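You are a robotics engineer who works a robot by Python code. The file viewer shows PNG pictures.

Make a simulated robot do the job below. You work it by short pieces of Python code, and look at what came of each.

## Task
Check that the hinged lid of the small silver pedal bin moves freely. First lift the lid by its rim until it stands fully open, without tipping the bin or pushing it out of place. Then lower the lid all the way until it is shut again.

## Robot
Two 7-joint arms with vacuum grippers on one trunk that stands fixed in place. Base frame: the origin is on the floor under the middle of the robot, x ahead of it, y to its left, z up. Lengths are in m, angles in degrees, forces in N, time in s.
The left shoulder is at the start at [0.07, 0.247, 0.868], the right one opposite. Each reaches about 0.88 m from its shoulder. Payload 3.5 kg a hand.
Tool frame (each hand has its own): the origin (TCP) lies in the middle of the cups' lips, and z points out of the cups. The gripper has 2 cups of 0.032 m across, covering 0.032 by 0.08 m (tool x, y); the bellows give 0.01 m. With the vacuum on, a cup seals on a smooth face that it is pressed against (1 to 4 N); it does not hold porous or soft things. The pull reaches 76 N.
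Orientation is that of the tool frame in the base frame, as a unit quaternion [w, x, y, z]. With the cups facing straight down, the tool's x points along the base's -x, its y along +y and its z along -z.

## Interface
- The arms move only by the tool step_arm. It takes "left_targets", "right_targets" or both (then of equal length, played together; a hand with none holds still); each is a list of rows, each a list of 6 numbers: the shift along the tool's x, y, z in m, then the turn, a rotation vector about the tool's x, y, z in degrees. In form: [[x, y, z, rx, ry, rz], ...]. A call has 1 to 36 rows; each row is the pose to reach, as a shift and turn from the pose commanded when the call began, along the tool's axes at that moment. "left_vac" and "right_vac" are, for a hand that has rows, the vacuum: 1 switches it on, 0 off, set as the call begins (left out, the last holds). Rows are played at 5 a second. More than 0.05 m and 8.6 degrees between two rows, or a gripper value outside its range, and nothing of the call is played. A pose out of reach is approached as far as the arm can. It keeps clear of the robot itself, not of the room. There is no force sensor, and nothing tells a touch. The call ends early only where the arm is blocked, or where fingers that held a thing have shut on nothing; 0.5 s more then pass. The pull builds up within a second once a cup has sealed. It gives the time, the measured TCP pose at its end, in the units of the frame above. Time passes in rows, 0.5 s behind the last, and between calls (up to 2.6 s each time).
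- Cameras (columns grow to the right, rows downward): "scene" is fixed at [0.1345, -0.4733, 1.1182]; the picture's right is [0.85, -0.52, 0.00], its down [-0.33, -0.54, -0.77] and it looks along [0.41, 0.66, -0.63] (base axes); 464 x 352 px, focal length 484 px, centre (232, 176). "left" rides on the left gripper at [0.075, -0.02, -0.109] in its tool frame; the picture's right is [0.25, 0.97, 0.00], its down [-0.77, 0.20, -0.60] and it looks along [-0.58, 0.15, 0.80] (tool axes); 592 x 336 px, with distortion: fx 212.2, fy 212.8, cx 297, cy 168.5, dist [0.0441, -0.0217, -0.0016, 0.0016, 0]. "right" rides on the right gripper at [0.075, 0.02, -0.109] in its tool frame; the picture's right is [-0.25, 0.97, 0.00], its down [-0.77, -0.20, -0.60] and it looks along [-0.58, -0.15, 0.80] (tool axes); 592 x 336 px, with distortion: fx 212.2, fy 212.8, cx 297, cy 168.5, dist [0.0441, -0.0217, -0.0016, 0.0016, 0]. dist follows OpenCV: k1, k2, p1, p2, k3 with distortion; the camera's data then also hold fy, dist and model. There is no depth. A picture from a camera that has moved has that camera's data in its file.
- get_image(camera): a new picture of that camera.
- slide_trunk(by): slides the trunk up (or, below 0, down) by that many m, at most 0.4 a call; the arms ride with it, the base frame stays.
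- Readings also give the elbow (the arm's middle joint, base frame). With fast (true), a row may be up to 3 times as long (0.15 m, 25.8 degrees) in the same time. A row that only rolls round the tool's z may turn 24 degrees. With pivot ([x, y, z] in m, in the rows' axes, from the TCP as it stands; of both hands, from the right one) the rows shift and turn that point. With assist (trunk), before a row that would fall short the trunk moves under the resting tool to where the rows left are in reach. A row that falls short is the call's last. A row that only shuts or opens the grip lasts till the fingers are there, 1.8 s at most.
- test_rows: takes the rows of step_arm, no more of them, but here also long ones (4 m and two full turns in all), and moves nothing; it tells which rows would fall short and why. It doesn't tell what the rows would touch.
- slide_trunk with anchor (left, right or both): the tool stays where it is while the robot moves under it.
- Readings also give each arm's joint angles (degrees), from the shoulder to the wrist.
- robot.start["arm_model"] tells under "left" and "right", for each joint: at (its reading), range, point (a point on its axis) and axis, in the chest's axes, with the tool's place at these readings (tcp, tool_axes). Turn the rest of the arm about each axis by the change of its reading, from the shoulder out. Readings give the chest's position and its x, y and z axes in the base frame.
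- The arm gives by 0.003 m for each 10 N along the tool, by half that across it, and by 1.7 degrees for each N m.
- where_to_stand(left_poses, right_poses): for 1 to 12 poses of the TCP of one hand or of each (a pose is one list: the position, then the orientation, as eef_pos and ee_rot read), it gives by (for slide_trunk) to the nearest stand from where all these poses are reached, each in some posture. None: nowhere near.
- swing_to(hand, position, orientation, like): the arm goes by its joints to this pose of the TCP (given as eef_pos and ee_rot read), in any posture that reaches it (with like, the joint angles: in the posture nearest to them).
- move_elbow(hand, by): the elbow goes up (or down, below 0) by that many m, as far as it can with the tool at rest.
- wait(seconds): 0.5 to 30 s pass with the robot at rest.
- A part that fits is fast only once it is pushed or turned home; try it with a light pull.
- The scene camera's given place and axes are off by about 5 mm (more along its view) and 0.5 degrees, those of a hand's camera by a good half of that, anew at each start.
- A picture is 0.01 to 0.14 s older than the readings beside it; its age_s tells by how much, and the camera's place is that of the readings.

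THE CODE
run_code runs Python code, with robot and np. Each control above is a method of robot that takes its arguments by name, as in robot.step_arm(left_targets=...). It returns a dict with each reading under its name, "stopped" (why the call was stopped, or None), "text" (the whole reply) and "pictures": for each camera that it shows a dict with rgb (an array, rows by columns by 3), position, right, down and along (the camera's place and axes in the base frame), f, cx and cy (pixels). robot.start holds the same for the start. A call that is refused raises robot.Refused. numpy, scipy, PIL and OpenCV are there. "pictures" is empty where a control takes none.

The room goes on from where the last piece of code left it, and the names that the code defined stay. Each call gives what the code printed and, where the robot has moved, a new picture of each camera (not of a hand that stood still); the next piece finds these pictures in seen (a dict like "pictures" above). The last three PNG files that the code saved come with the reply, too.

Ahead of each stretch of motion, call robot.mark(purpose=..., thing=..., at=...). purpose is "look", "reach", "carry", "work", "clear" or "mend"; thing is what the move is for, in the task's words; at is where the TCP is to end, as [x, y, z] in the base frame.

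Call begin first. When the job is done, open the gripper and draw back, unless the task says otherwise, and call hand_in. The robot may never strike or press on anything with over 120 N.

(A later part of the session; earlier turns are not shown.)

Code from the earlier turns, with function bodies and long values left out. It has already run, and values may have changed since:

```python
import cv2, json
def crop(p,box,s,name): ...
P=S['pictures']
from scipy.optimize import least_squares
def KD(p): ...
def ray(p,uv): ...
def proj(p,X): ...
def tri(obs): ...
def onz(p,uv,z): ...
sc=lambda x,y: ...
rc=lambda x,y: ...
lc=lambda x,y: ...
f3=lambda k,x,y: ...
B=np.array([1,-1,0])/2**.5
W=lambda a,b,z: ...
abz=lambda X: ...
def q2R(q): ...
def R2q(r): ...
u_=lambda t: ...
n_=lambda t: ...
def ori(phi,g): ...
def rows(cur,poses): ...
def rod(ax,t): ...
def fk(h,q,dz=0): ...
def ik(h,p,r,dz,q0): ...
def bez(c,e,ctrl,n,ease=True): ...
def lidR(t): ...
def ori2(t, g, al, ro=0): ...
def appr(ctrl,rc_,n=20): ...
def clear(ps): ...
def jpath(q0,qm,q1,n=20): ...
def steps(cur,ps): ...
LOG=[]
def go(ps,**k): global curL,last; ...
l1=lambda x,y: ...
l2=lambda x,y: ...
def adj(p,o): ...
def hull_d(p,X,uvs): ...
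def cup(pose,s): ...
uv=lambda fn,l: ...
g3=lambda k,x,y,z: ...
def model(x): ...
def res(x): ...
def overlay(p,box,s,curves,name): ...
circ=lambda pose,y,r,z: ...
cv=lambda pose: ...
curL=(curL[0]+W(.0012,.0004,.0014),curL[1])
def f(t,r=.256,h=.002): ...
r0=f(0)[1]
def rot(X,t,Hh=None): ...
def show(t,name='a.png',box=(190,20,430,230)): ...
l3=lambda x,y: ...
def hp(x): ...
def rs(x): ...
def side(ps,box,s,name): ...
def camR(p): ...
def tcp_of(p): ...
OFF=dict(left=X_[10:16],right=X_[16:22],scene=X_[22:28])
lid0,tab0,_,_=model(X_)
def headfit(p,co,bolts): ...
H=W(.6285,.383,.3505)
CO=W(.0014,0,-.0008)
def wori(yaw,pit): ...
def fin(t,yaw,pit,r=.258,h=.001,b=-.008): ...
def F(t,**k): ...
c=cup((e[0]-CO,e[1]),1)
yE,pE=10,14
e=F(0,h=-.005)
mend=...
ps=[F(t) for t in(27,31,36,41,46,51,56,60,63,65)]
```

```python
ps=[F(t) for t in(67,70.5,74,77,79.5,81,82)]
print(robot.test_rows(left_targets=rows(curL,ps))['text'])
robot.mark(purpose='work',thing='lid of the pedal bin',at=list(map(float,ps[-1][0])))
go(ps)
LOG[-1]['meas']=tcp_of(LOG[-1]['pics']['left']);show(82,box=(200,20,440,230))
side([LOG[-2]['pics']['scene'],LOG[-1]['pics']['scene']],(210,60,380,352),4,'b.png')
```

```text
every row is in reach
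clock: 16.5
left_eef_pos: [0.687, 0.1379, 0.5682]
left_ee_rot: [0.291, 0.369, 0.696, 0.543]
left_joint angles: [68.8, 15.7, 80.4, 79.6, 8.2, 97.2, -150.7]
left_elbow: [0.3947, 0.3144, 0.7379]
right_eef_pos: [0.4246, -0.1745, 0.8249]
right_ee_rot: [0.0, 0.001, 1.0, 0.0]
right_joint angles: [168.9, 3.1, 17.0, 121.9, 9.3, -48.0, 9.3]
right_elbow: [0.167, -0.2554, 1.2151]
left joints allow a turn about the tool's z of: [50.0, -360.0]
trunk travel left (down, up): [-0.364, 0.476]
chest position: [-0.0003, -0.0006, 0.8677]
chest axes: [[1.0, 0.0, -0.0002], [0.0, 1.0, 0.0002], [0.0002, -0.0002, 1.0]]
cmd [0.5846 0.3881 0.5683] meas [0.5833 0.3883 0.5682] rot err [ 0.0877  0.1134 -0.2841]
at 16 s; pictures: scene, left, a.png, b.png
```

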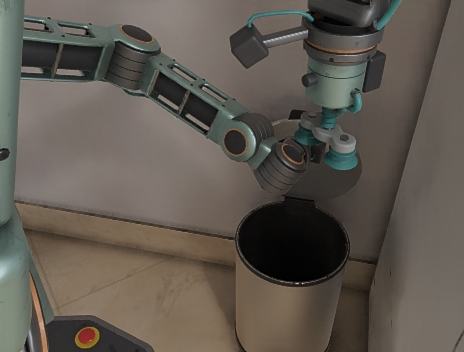

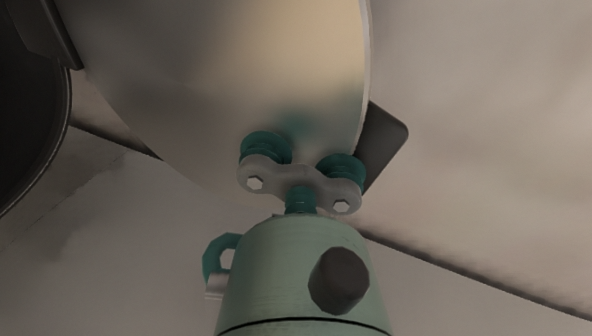

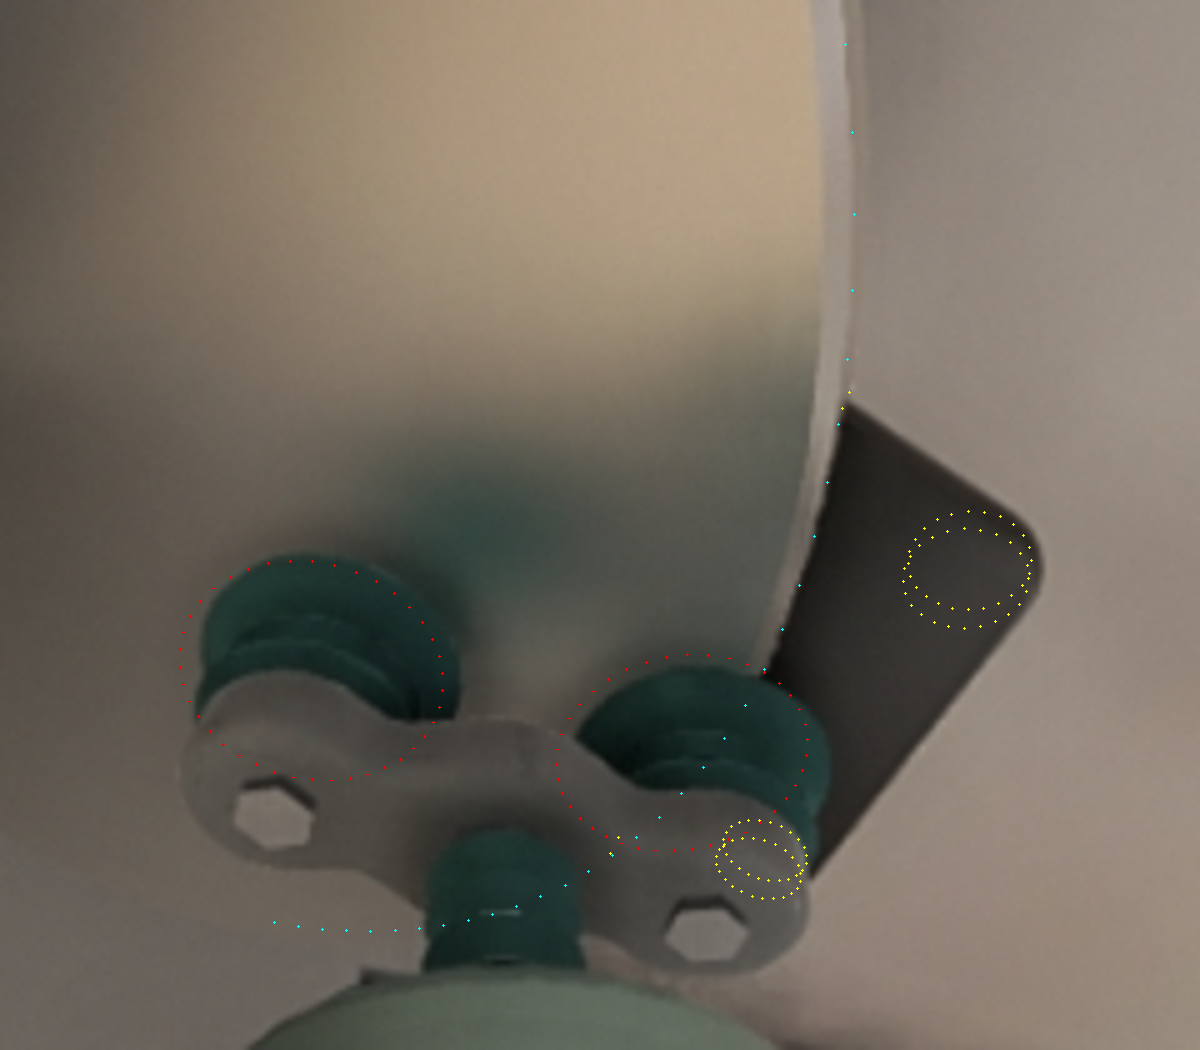

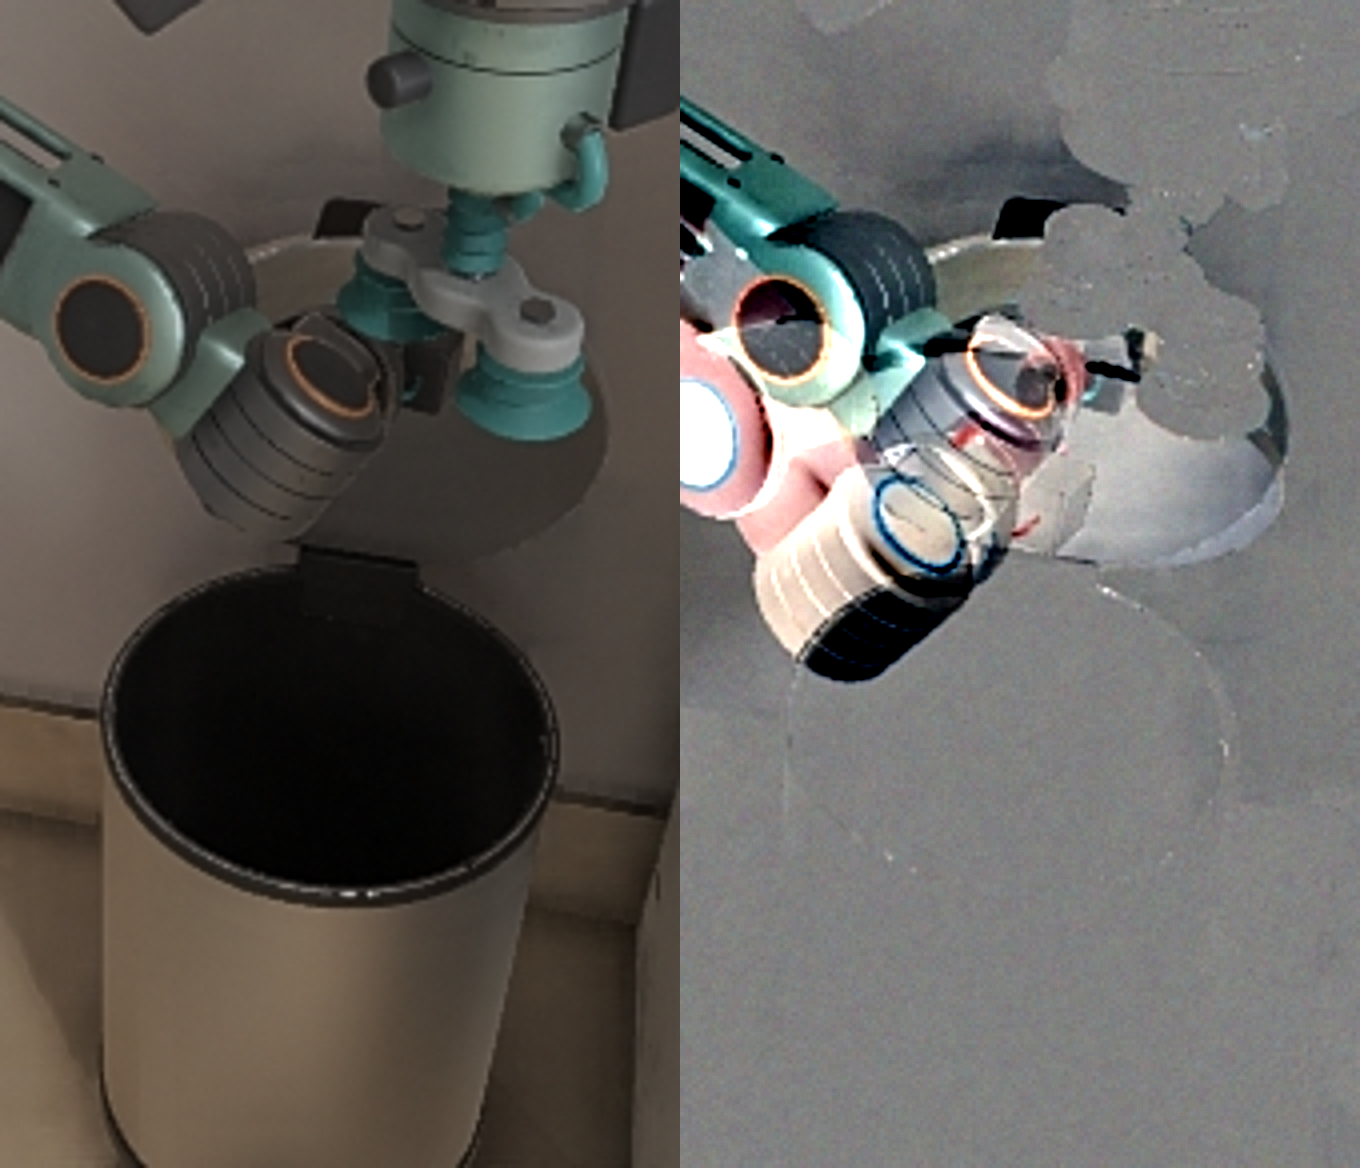

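```python
l5=lambda x,y:(None,np.array([200+x/5-.5,20+y/5-.5]))
print('25');headfit(LOG[-3]['pics']['left'],[(-1,uv(l5,[(149,690),(175,622),(225,587),(285,576),(350,594),(400,637),(427,697)])),(1,uv(l5,[(547,715),(600,662),(680,640),(740,655),(777,695)]))],uv(l5,[(286,855),(716,897)]))
print('65');headfit(LOG[-2]['pics']['left'],[(-1,uv(l5,[(184,660),(207,603),(255,570),(310,560),(380,580),(428,625),(450,685)])),(1,uv(l5,[(570,727),(620,682),(700,658),(765,672),(803,710),(815,750)]))],uv(l5,[(275,828),(711,923)]))
print('82');headfit(LOG[-1]['pics']['left'],[(-1,uv(l5,[(202,645),(222,592),(265,562),(320,552),(390,572),(440,617),(461,680)])),(1,uv(l5,[(580,735),(630,688),(710,666),(775,682),(817,722),(831,770)]))],uv(l5,[(273,818),(707,935)]))
def gray(p):return cv2.cvtColor(p['rgb'],cv2.COLOR_RGB2GRAY).astype(np.float32)
def shift(p,q,box):
    x0,y0,x1,y1=box;hp_=lambda g:(cv2.GaussianBlur(g,(0,0),.8)-cv2.GaussianBlur(g,(0,0),4))[y0:y1,x0:x1]
    w=np.eye(2,3,dtype=np.float32);c,w=cv2.findTransformECC(hp_(gray(p)),hp_(gray(q)),w,cv2.MOTION_TRANSLATION,(3,100,1e-6),None,1);return w[:,2].round(2)
ref=LOG[-2]['pics']['scene']
def binshift(p):print('rim',shift(ref,p,(230,240,356,292)),'foot',shift(ref,p,(228,315,340,350)),'skirting',shift(ref,p,(20,190,150,350)))
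binshift(LOG[-1]['pics']['scene'])
print(shift(P['scene'],LOG[-1]['pics']['scene'],(228,315,340,350)))
crop(LOG[-1]['pics']['right'],(300,0,540,240),5,'a.png')
crop(LOG[-1]['pics']['left'],(0,0,200,170),6,'b.png')
```

```text
25
[-0.0005 -0.0024 -0.0001] [ 7.5584 -0.1636 -0.5784] 0.9 [0.3858 0.3735 0.4185]
65
[ 0.0001  0.0006 -0.    ] [-1.5857  1.3628 -0.1963] 0.7 [0.5101 0.3842 0.5469]
82
[ 0.0007  0.0019 -0.0003] [-5.4777  2.9716  0.1543] 0.6 [0.582  0.3882 0.5708]
rim [-0. -0.] foot [-0.01  0.02] skirting [-0.05  0.  ]
[-0.02  0.01]
at 16 s; pictures: a.png, b.png
```

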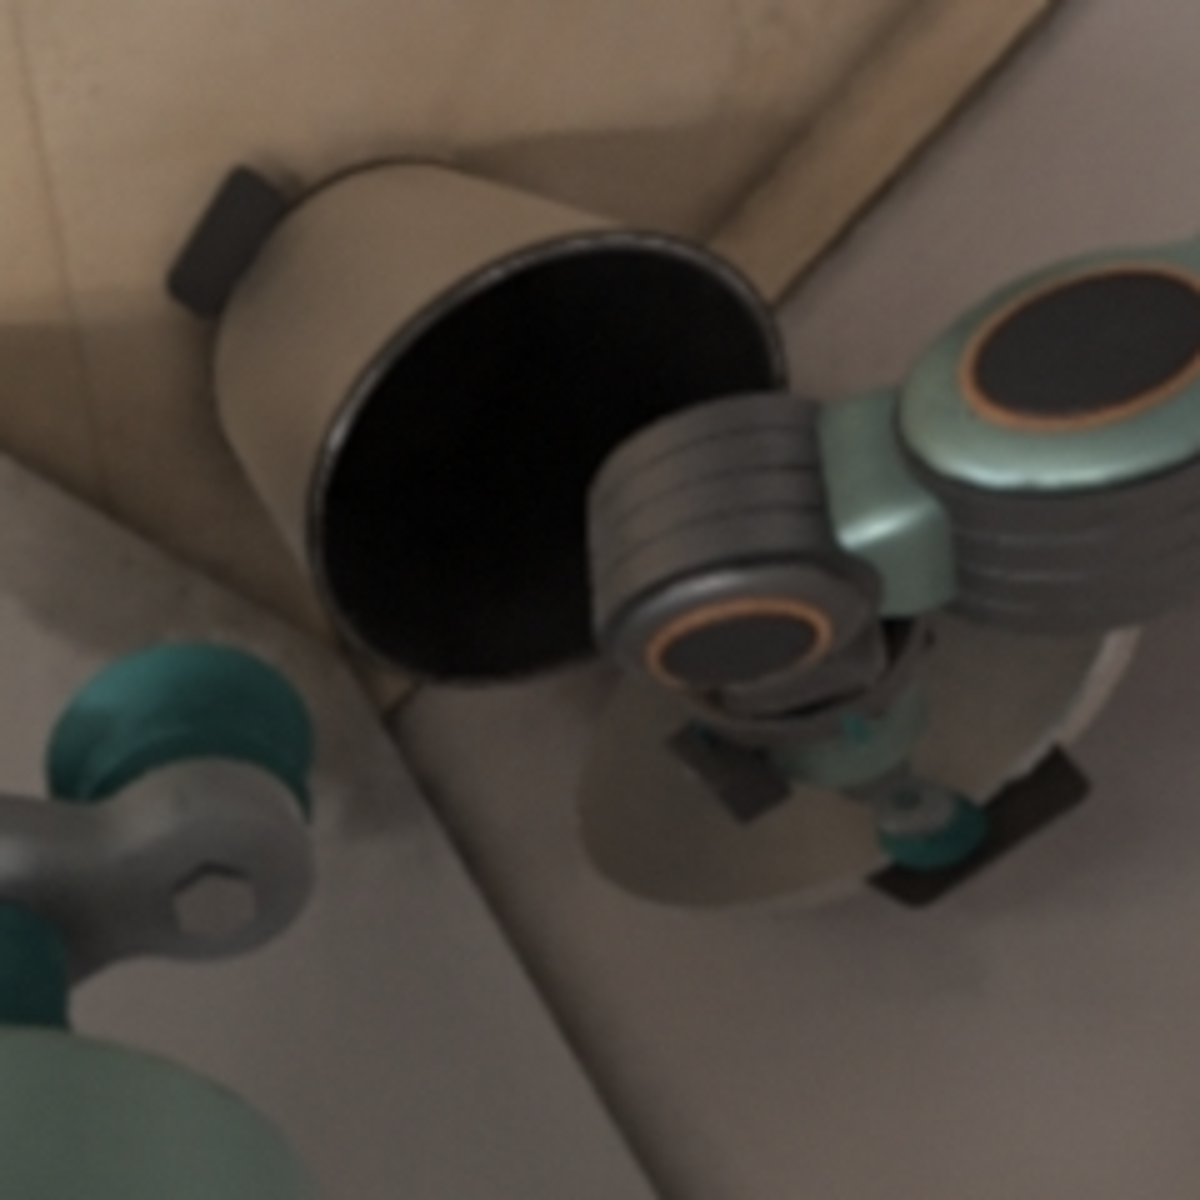

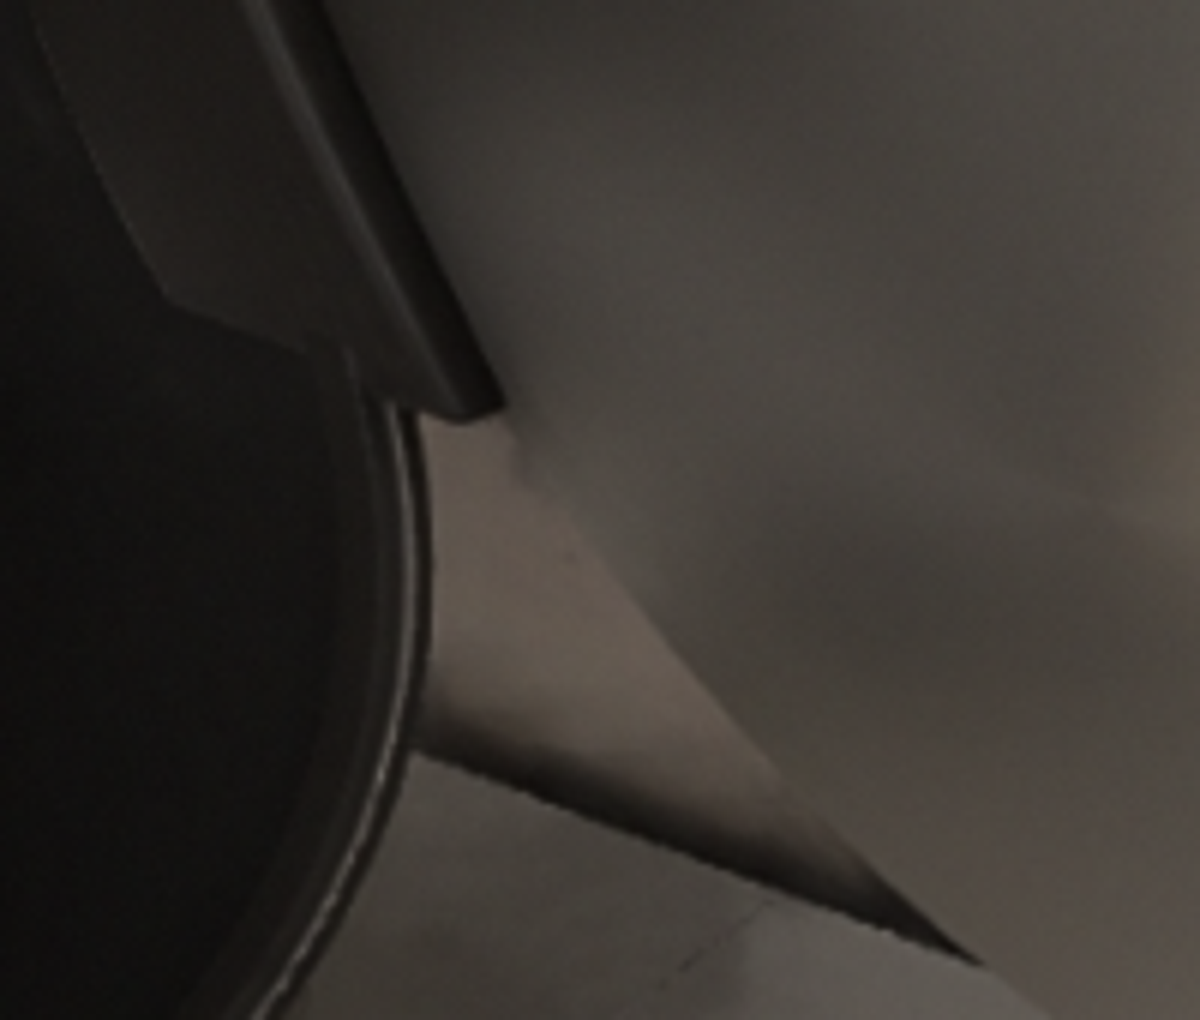

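```python
def push(ts):
    ps=[F(t) for t in ts]
    robot.mark(purpose='work',thing='lid of the pedal bin',at=list(map(float,ps[-1][0])))
    go(ps)
    LOG[-1]['meas']=tcp_of(LOG[-1]['pics']['left']);show(ts[-1],box=(200,20,440,230));binshift(LOG[-1]['pics']['scene'])
push([83.2,84.5,85.5])
```

```text
clock: 17.6
left_eef_pos: [0.6984, 0.1488, 0.5708]
left_ee_rot: [0.288, 0.363, 0.699, 0.545]
left_joint angles: [69.0, 16.1, 81.1, 77.6, 8.5, 95.6, -151.0]
left_elbow: [0.3939, 0.3153, 0.7422]
right_eef_pos: [0.4245, -0.1744, 0.825]
right_ee_rot: [0.0, 0.001, 1.0, 0.0]
right_joint angles: [168.9, 3.1, 17.0, 121.8, 9.3, -48.0, 9.3]
right_elbow: [0.167, -0.2554, 1.2151]
left joints allow a turn about the tool's z of: [90.0, -360.0]
trunk travel left (down, up): [-0.364, 0.476]
chest position: [-0.0004, -0.0004, 0.8677]
chest axes: [[1.0, 0.0, -0.0001], [0.0, 1.0, 0.0001], [0.0001, -0.0001, 1.0]]
cmd [0.6003 0.389  0.5701] meas [0.5991 0.3886 0.5708] rot err [-0.0936 -0.2888 -0.3387]
rim [0. 0.] foot [0.   0.01] skirting [-0.2 -0. ]
at 18 s; pictures: scene, left, a.png
```

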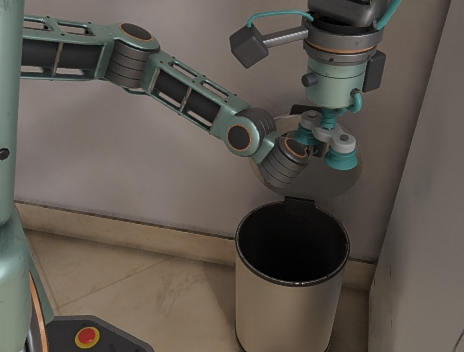

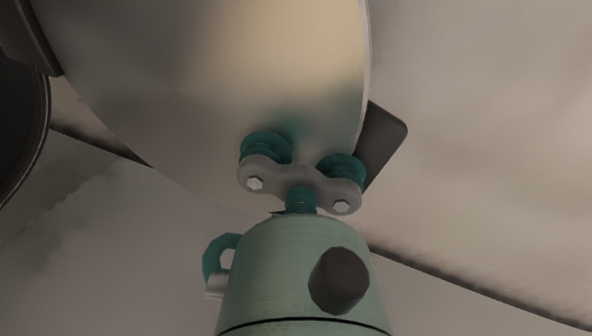

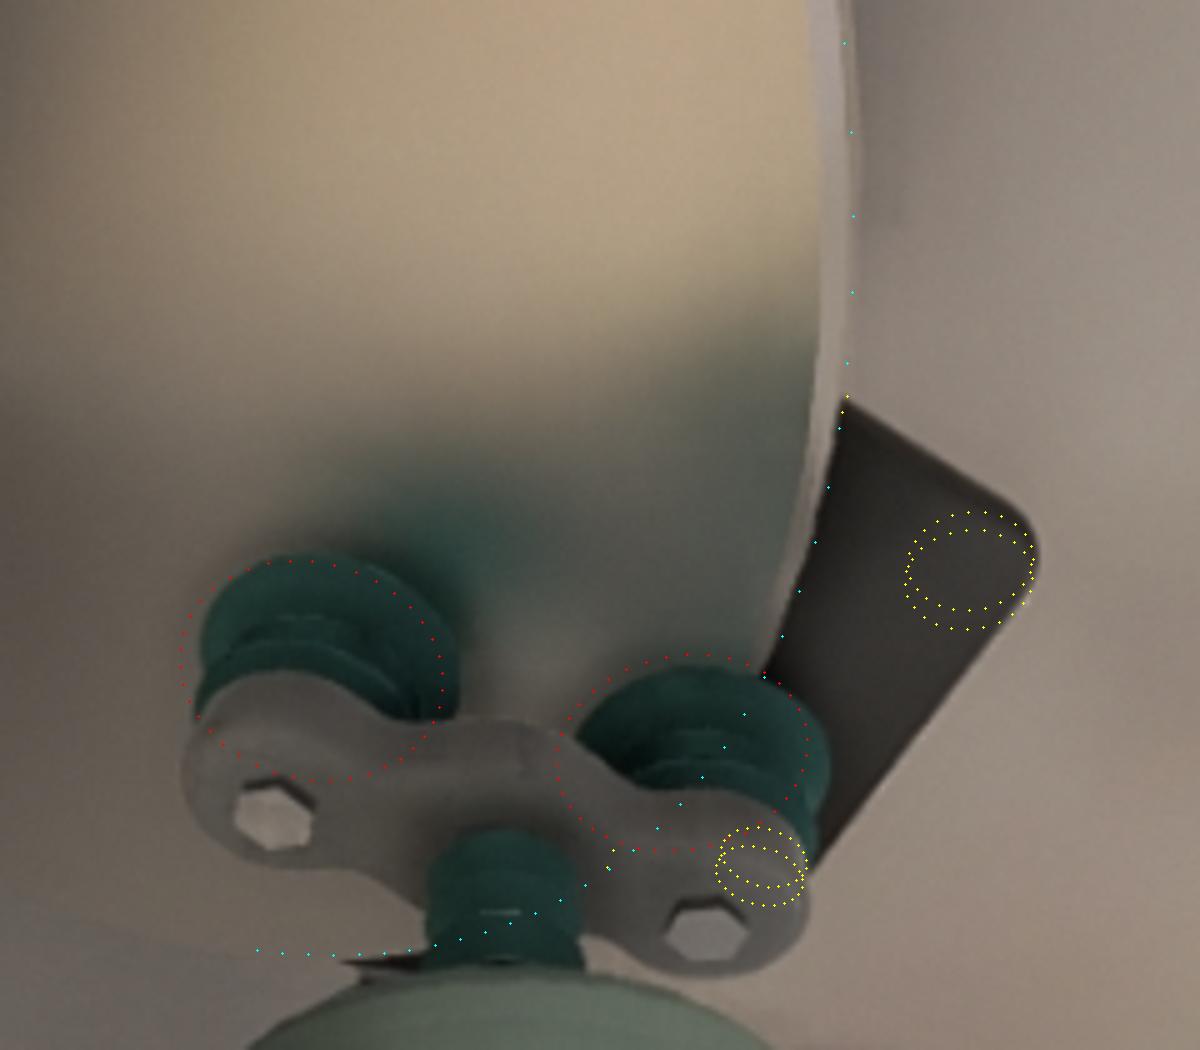

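```python
push([87,88.7,90])
```

```text
clock: 18.6
left_eef_pos: [0.7144, 0.1612, 0.5729]
left_ee_rot: [0.288, 0.363, 0.699, 0.545]
left_joint angles: [69.7, 16.6, 81.2, 75.3, 8.9, 92.6, -151.0]
left_elbow: [0.3955, 0.3181, 0.7414]
right_eef_pos: [0.4245, -0.1743, 0.825]
right_ee_rot: [0.0, 0.001, 1.0, 0.0]
right_joint angles: [168.9, 3.1, 17.0, 121.8, 9.3, -48.0, 9.3]
right_elbow: [0.167, -0.2554, 1.2151]
left joints allow a turn about the tool's z of: [130.0, -360.0]
trunk travel left (down, up): [-0.364, 0.476]
chest position: [-0.0004, -0.0004, 0.8677]
chest axes: [[1.0, 0.0, -0.0001], [0.0, 1.0, 0.0], [0.0001, 0.0, 1.0]]
cmd [0.6205 0.3907 0.5719] meas [0.6191 0.3912 0.5729] rot err [-0.0936 -0.2888 -0.3387]
rim [-0.01  0.  ] foot [0. 0.] skirting [-0.15 -0.01]
at 19 s; pictures: scene, left, a.png
```

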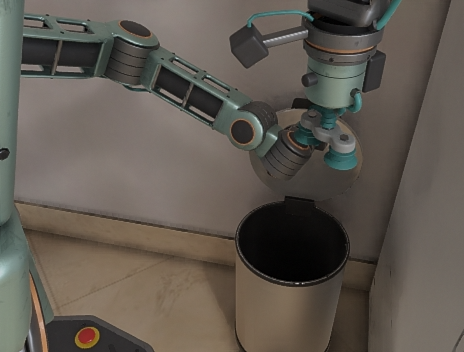

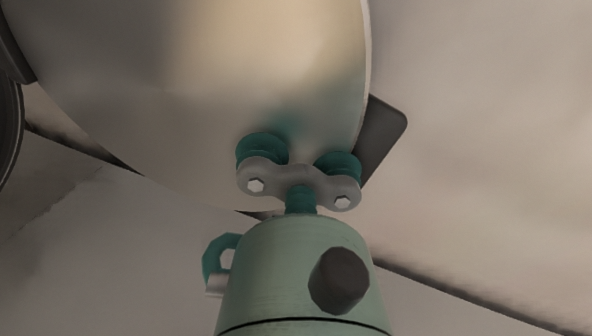

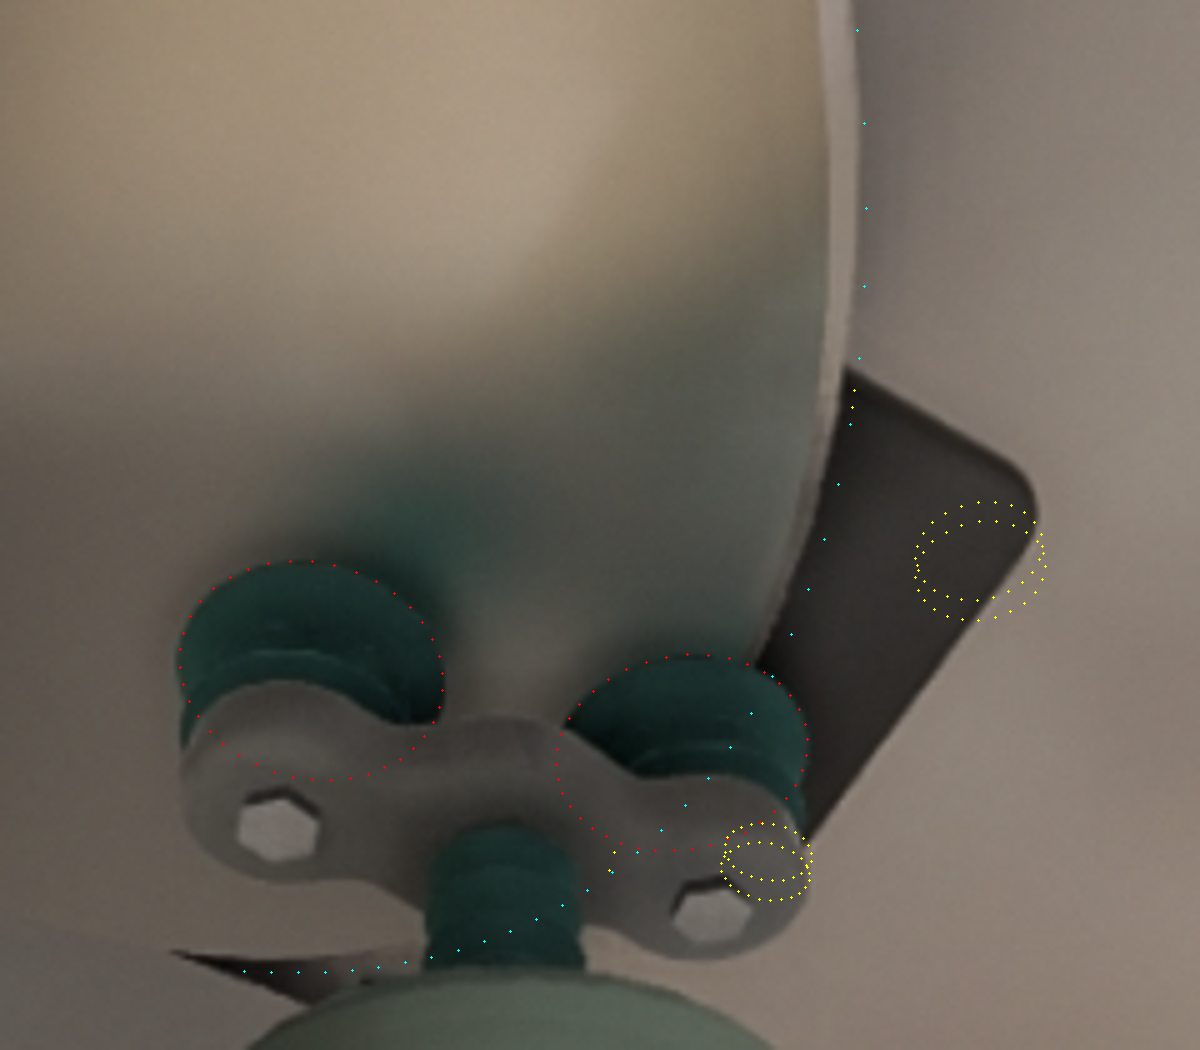

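```python
def tabedge(p,t,Hh=None,verbose=False):
    # edge points of the tab silhouette found by threshold
    g=cv2.resize(gray(p),None,fx=4,fy=4,interpolation=cv2.INTER_CUBIC)
    x0,y0,x1,y1=374,60,440,200
    sub=g[y0*4:y1*4,x0*4:x1*4];thr=(np.percentile(sub,5)+np.percentile(sub,30))/2
    cs,_=cv2.findContours((sub<thr).astype(np.uint8),cv2.RETR_EXTERNAL,cv2.CHAIN_APPROX_NONE)
    c=max(cs,key=len)[:,0];c=c[c[:,0]>2][::20]
    return (c+.5)/4-.5+[x0,y0]
def lidangle(p,t0):
    u=tabedge(p,t0);pl=adj(p,OFF['left'])
    s=least_squares(lambda x:hull_d(pl,rot(tab0,x[0])-u_(x[0])*x[1]/1000,u),[t0,0.],diff_step=None)
    print('angle %.2f radial %.1f mm rms %.2f'%(s.x[0],s.x[1],s.fun.std()));return s.x[0]
for l,t in zip(LOG[-4:],(65,82,85.5,90)):lidangle(l['pics']['left'],t)
lidangle(seen['left'],90)
pn=robot.get_image(camera='left')['pictures']['left'];lidangle(pn,90)
crop(pn,(0,0,592,336),2,'a.png')
```

```text
angle 62.87 radial 10.6 mm rms 14.04
angle 82.01 radial 0.9 mm rms 0.56
angle 85.90 radial 0.2 mm rms 0.59
angle 91.74 radial -0.3 mm rms 0.54
angle 91.74 radial -0.3 mm rms 0.51
angle 91.73 radial -0.2 mm rms 0.55
at 19 s; pictures: a.png
```

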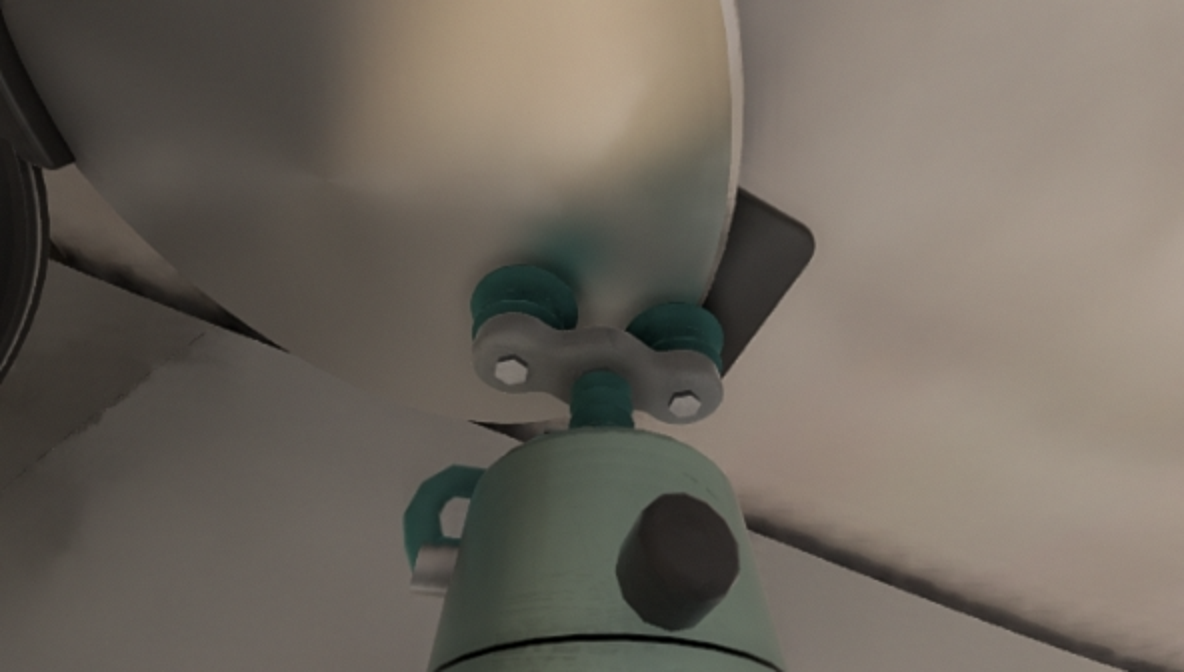

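```python
def G(t,h=-.004,r=.202,dp=0,yaw=0):
    return (H-u_(t)*r+n_(t)*h+CO,wori(yaw,t-90+dp))
ps=[G(91.7,-.013,.214,8,6),G(91.7,-.010,.205,3,2),G(91.7,-.006),G(91.7,-.002),G(91.7,.001)]
print([abz(p) for p,r in ps])
back=[G(t,dp=(91.7-t)*.4) for t in(88,84,80,75,70)]+[F(t) for t in range(60,-1,-10)]+[e,mend[2]]
print(robot.test_rows(left_targets=rows(curL,ps+back))['text'])
robot.mark(purpose='work',thing='lid of the pedal bin',at=list(map(float,ps[-1][0])))
go(ps)
def look(t):
    LOG[-1]['meas']=tcp_of(LOG[-1]['pics']['left']);show(t,box=(220,20,480,230));binshift(LOG[-1]['pics']['scene'])
look(91.7)
side([LOG[-2]['pics']['scene'],LOG[-1]['pics']['scene']],(210,60,380,352),4,'b.png')
```

```text
[array([0.6233, 0.383 , 0.564 ]), array([0.626 , 0.383 , 0.5549]), array([0.6299, 0.383 , 0.5518]), array([0.6339, 0.383 , 0.5517]), array([0.6369, 0.383 , 0.5516])]
every row is in reach
clock: 19.8
left_eef_pos: [0.7219, 0.1792, 0.5518]
left_ee_rot: [0.267, 0.274, 0.664, 0.643]
left_joint angles: [68.8, 7.3, 71.1, 57.4, 5.9, 98.4, -144.3]
left_elbow: [0.4021, 0.2656, 0.7315]
right_eef_pos: [0.4245, -0.1744, 0.825]
right_ee_rot: [0.0, 0.001, 1.0, 0.0]
right_joint angles: [168.9, 3.1, 17.0, 121.9, 9.3, -48.0, 9.3]
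right_elbow: [0.167, -0.2554, 1.2151]
left joints allow a turn about the tool's z of: [100.0, -360.0]
trunk travel left (down, up): [-0.364, 0.476]
chest position: [-0.0004, -0.0004, 0.8677]
chest axes: [[1.0, 0.0, -0.0002], [0.0, 1.0, 0.0], [0.0002, 0.0, 1.0]]
cmd [0.6369 0.383  0.5516] meas [0.6372 0.3837 0.5518] rot err [ 0.0886  0.0263 -0.1275]
rim [-0.01  0.01] foot [-0.01  0.02] skirting [-0.15 -0.  ]
at 20 s; pictures: scene, left, a.png, b.png
```

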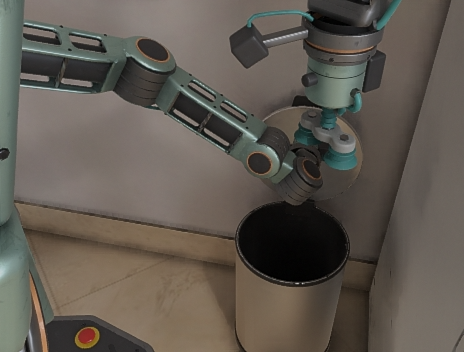

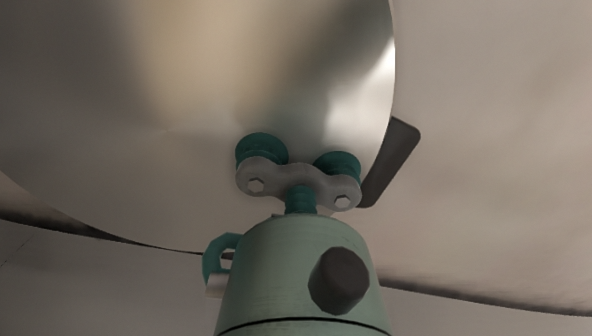

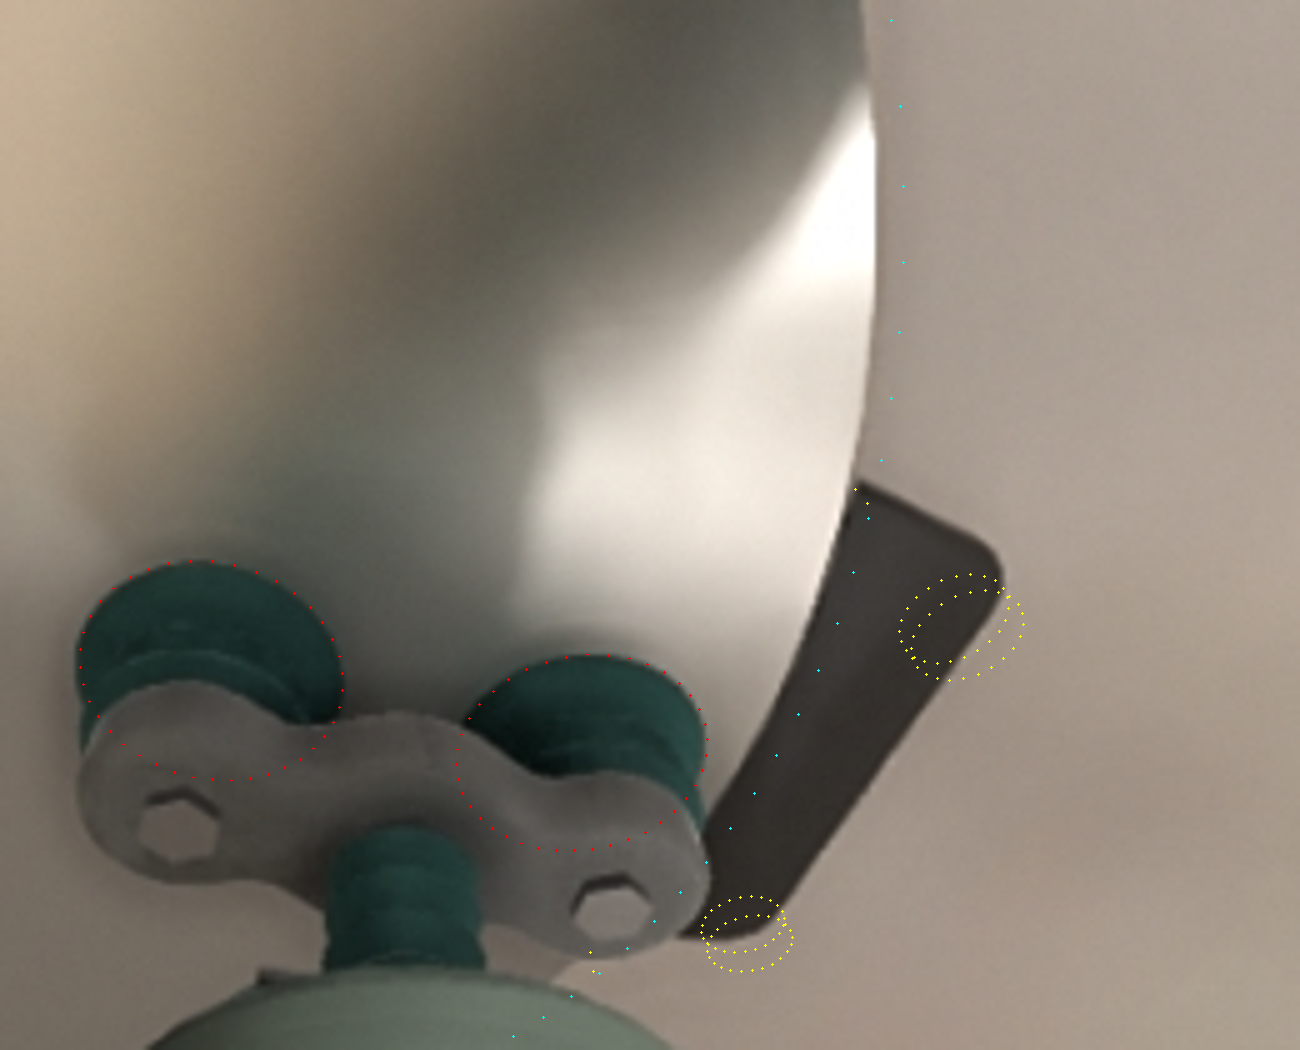

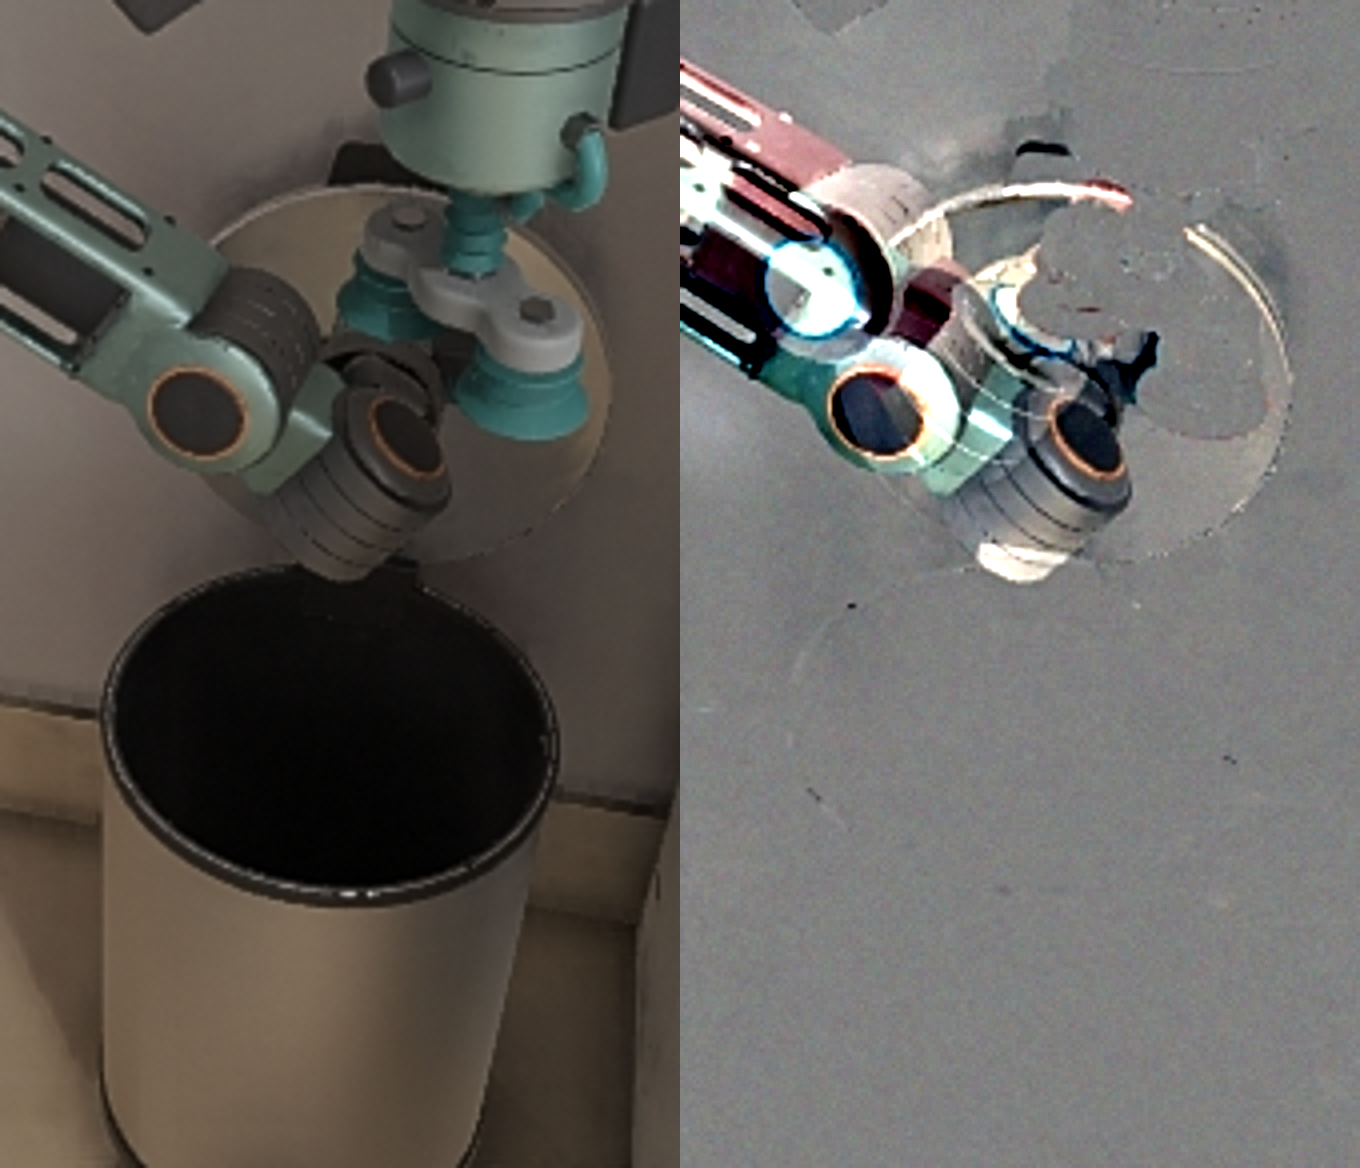

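```python
def tabedge(p,t):
    g=cv2.resize(gray(p),None,fx=4,fy=4,interpolation=cv2.INTER_CUBIC)
    x0,y0,x1,y1=378,90,440,200
    sub=g[y0*4:y1*4,x0*4:x1*4];thr=(np.percentile(sub,5)+np.percentile(sub,50))/2
    cs,_=cv2.findContours((sub<thr).astype(np.uint8),cv2.RETR_EXTERNAL,cv2.CHAIN_APPROX_NONE)
    c=(max(cs,key=len)[:,0]+.5)/4-.5+[x0,y0]
    return c[c[:,0]>397][::10]
lidangle(LOG[-1]['pics']['left'],93)
def push2(ts,**k):
    ps=[G(t) for t in ts]
    robot.mark(purpose='work',thing='lid of the pedal bin',at=list(map(float,ps[-1][0])))
    go(ps,**k);look(ts[-1]);lidangle(LOG[-1]['pics']['left'],ts[-1])
push2([94.2,95.3,96])
```

```text
angle 93.97 radial 3.2 mm rms 0.44
clock: 20.7
left_eef_pos: [0.7258, 0.1852, 0.5507]
left_ee_rot: [0.258, 0.283, 0.687, 0.618]
left_joint angles: [68.3, 9.2, 75.5, 58.5, 6.7, 95.8, -146.0]
left_elbow: [0.3985, 0.275, 0.7301]
right_eef_pos: [0.4244, -0.1745, 0.825]
right_ee_rot: [0.0, 0.001, 1.0, 0.0]
right_joint angles: [168.9, 3.1, 17.0, 121.8, 9.2, -48.0, 9.3]
right_elbow: [0.167, -0.2554, 1.2151]
left joints allow a turn about the tool's z of: [120.0, -360.0]
trunk travel left (down, up): [-0.364, 0.476]
chest position: [-0.0005, -0.0005, 0.8677]
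chest axes: [[1.0, -0.0001, 0.0], [0.0001, 1.0, 0.0001], [0.0, -0.0001, 1.0]]
cmd [0.647 0.383 0.551] meas [0.6442 0.3823 0.5507] rot err [-0.0584 -0.0478 -0.2658]
rim [0.01 0.01] foot [-0.01 -0.03] skirting [-0.26 -0.03]
angle 96.18 radial 5.1 mm rms 0.55
at 21 s; pictures: scene, left, a.png
```

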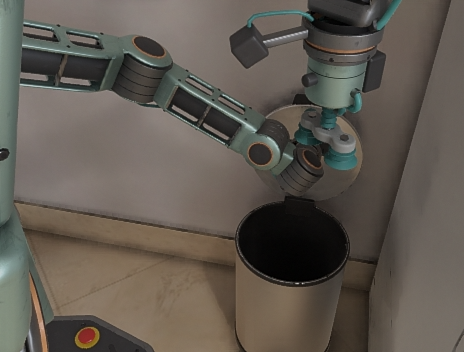

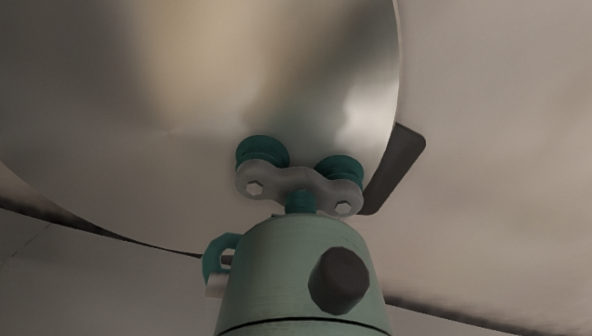

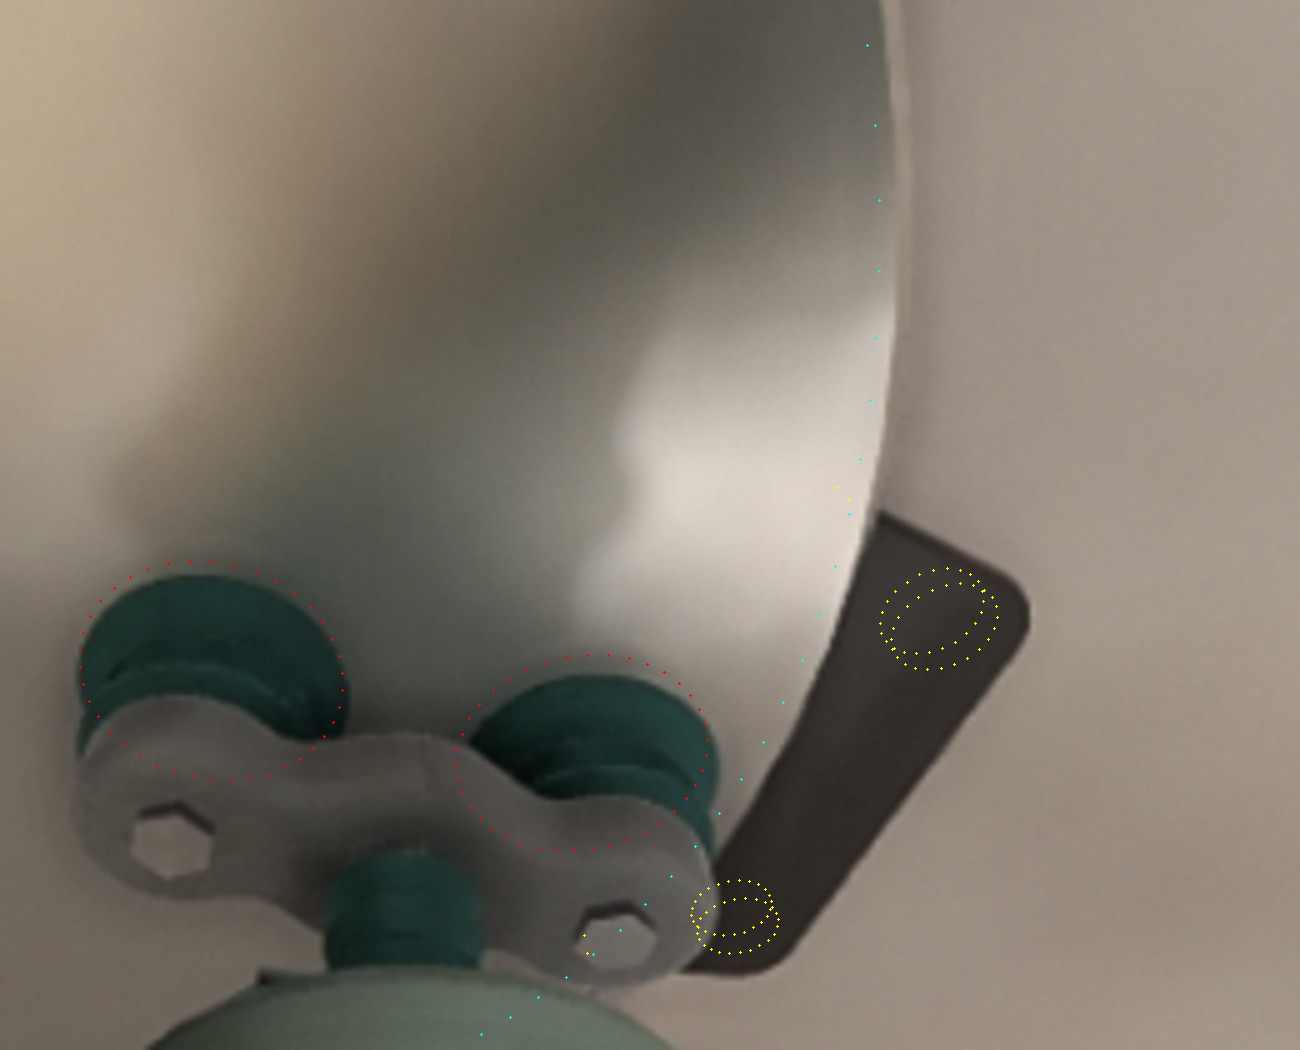

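```python
l6=lambda x,y:(None,np.array([220+x/5-.5,20+y/5-.5]))
headfit(LOG[-1]['pics']['left'],[(-1,uv(l6,[(78,680),(100,620),(145,586),(200,574),(275,594),(325,640),(350,705)])),(1,uv(l6,[(472,742),(522,697),(600,674),(665,688),(706,725),(719,770)]))],uv(l6,[(173,846),(615,941)]))
atstop=LOG[-1]
ps=[G(94.8,-.010),G(94.8,-.018)]+[G(94.8,-.021)]*5
robot.mark(purpose='clear',thing='lid of the pedal bin, standing fully open',at=list(map(float,ps[-1][0])))
go(ps);look(94.8)
print('lid shift in scene',shift(atstop['pics']['scene'],LOG[-1]['pics']['scene'],(272,92,306,112)),'vs before',shift(LOG[-3]['pics']['scene'],LOG[-1]['pics']['scene'],(272,92,306,112)))
```

```text
[-0.0005  0.0007 -0.0028] [-1.4762 -0.0498  0.002 ] 0.8 [0.6418 0.3828 0.5519]
clock: 22.2
left_eef_pos: [0.7139, 0.1716, 0.5518]
left_ee_rot: [0.258, 0.282, 0.681, 0.624]
left_joint angles: [68.2, 8.5, 74.9, 60.9, 7.1, 99.3, -145.6]
left_elbow: [0.4001, 0.2714, 0.7264]
right_eef_pos: [0.4245, -0.1744, 0.825]
right_ee_rot: [0.0, 0.001, 1.0, 0.0]
right_joint angles: [168.9, 3.1, 17.0, 121.9, 9.3, -48.0, 9.3]
right_elbow: [0.167, -0.2554, 1.2151]
left joints allow a turn about the tool's z of: [30.0, -360.0]
trunk travel left (down, up): [-0.364, 0.476]
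chest position: [-0.0004, -0.0004, 0.8677]
chest axes: [[1.0, 0.0, -0.0002], [0.0, 1.0, 0.0], [0.0002, 0.0, 1.0]]
cmd [0.6259 0.383  0.5527] meas [0.6261 0.3835 0.5518] rot err [0.2148 0.0423 0.0274]
rim [-0.    0.01] foot [-0.01 -0.01] skirting [-0.14 -0.  ]
lid shift in scene [-0.07  0.09] vs before [ 0.59 -1.59]
at 22 s; pictures: scene, left, a.png
```

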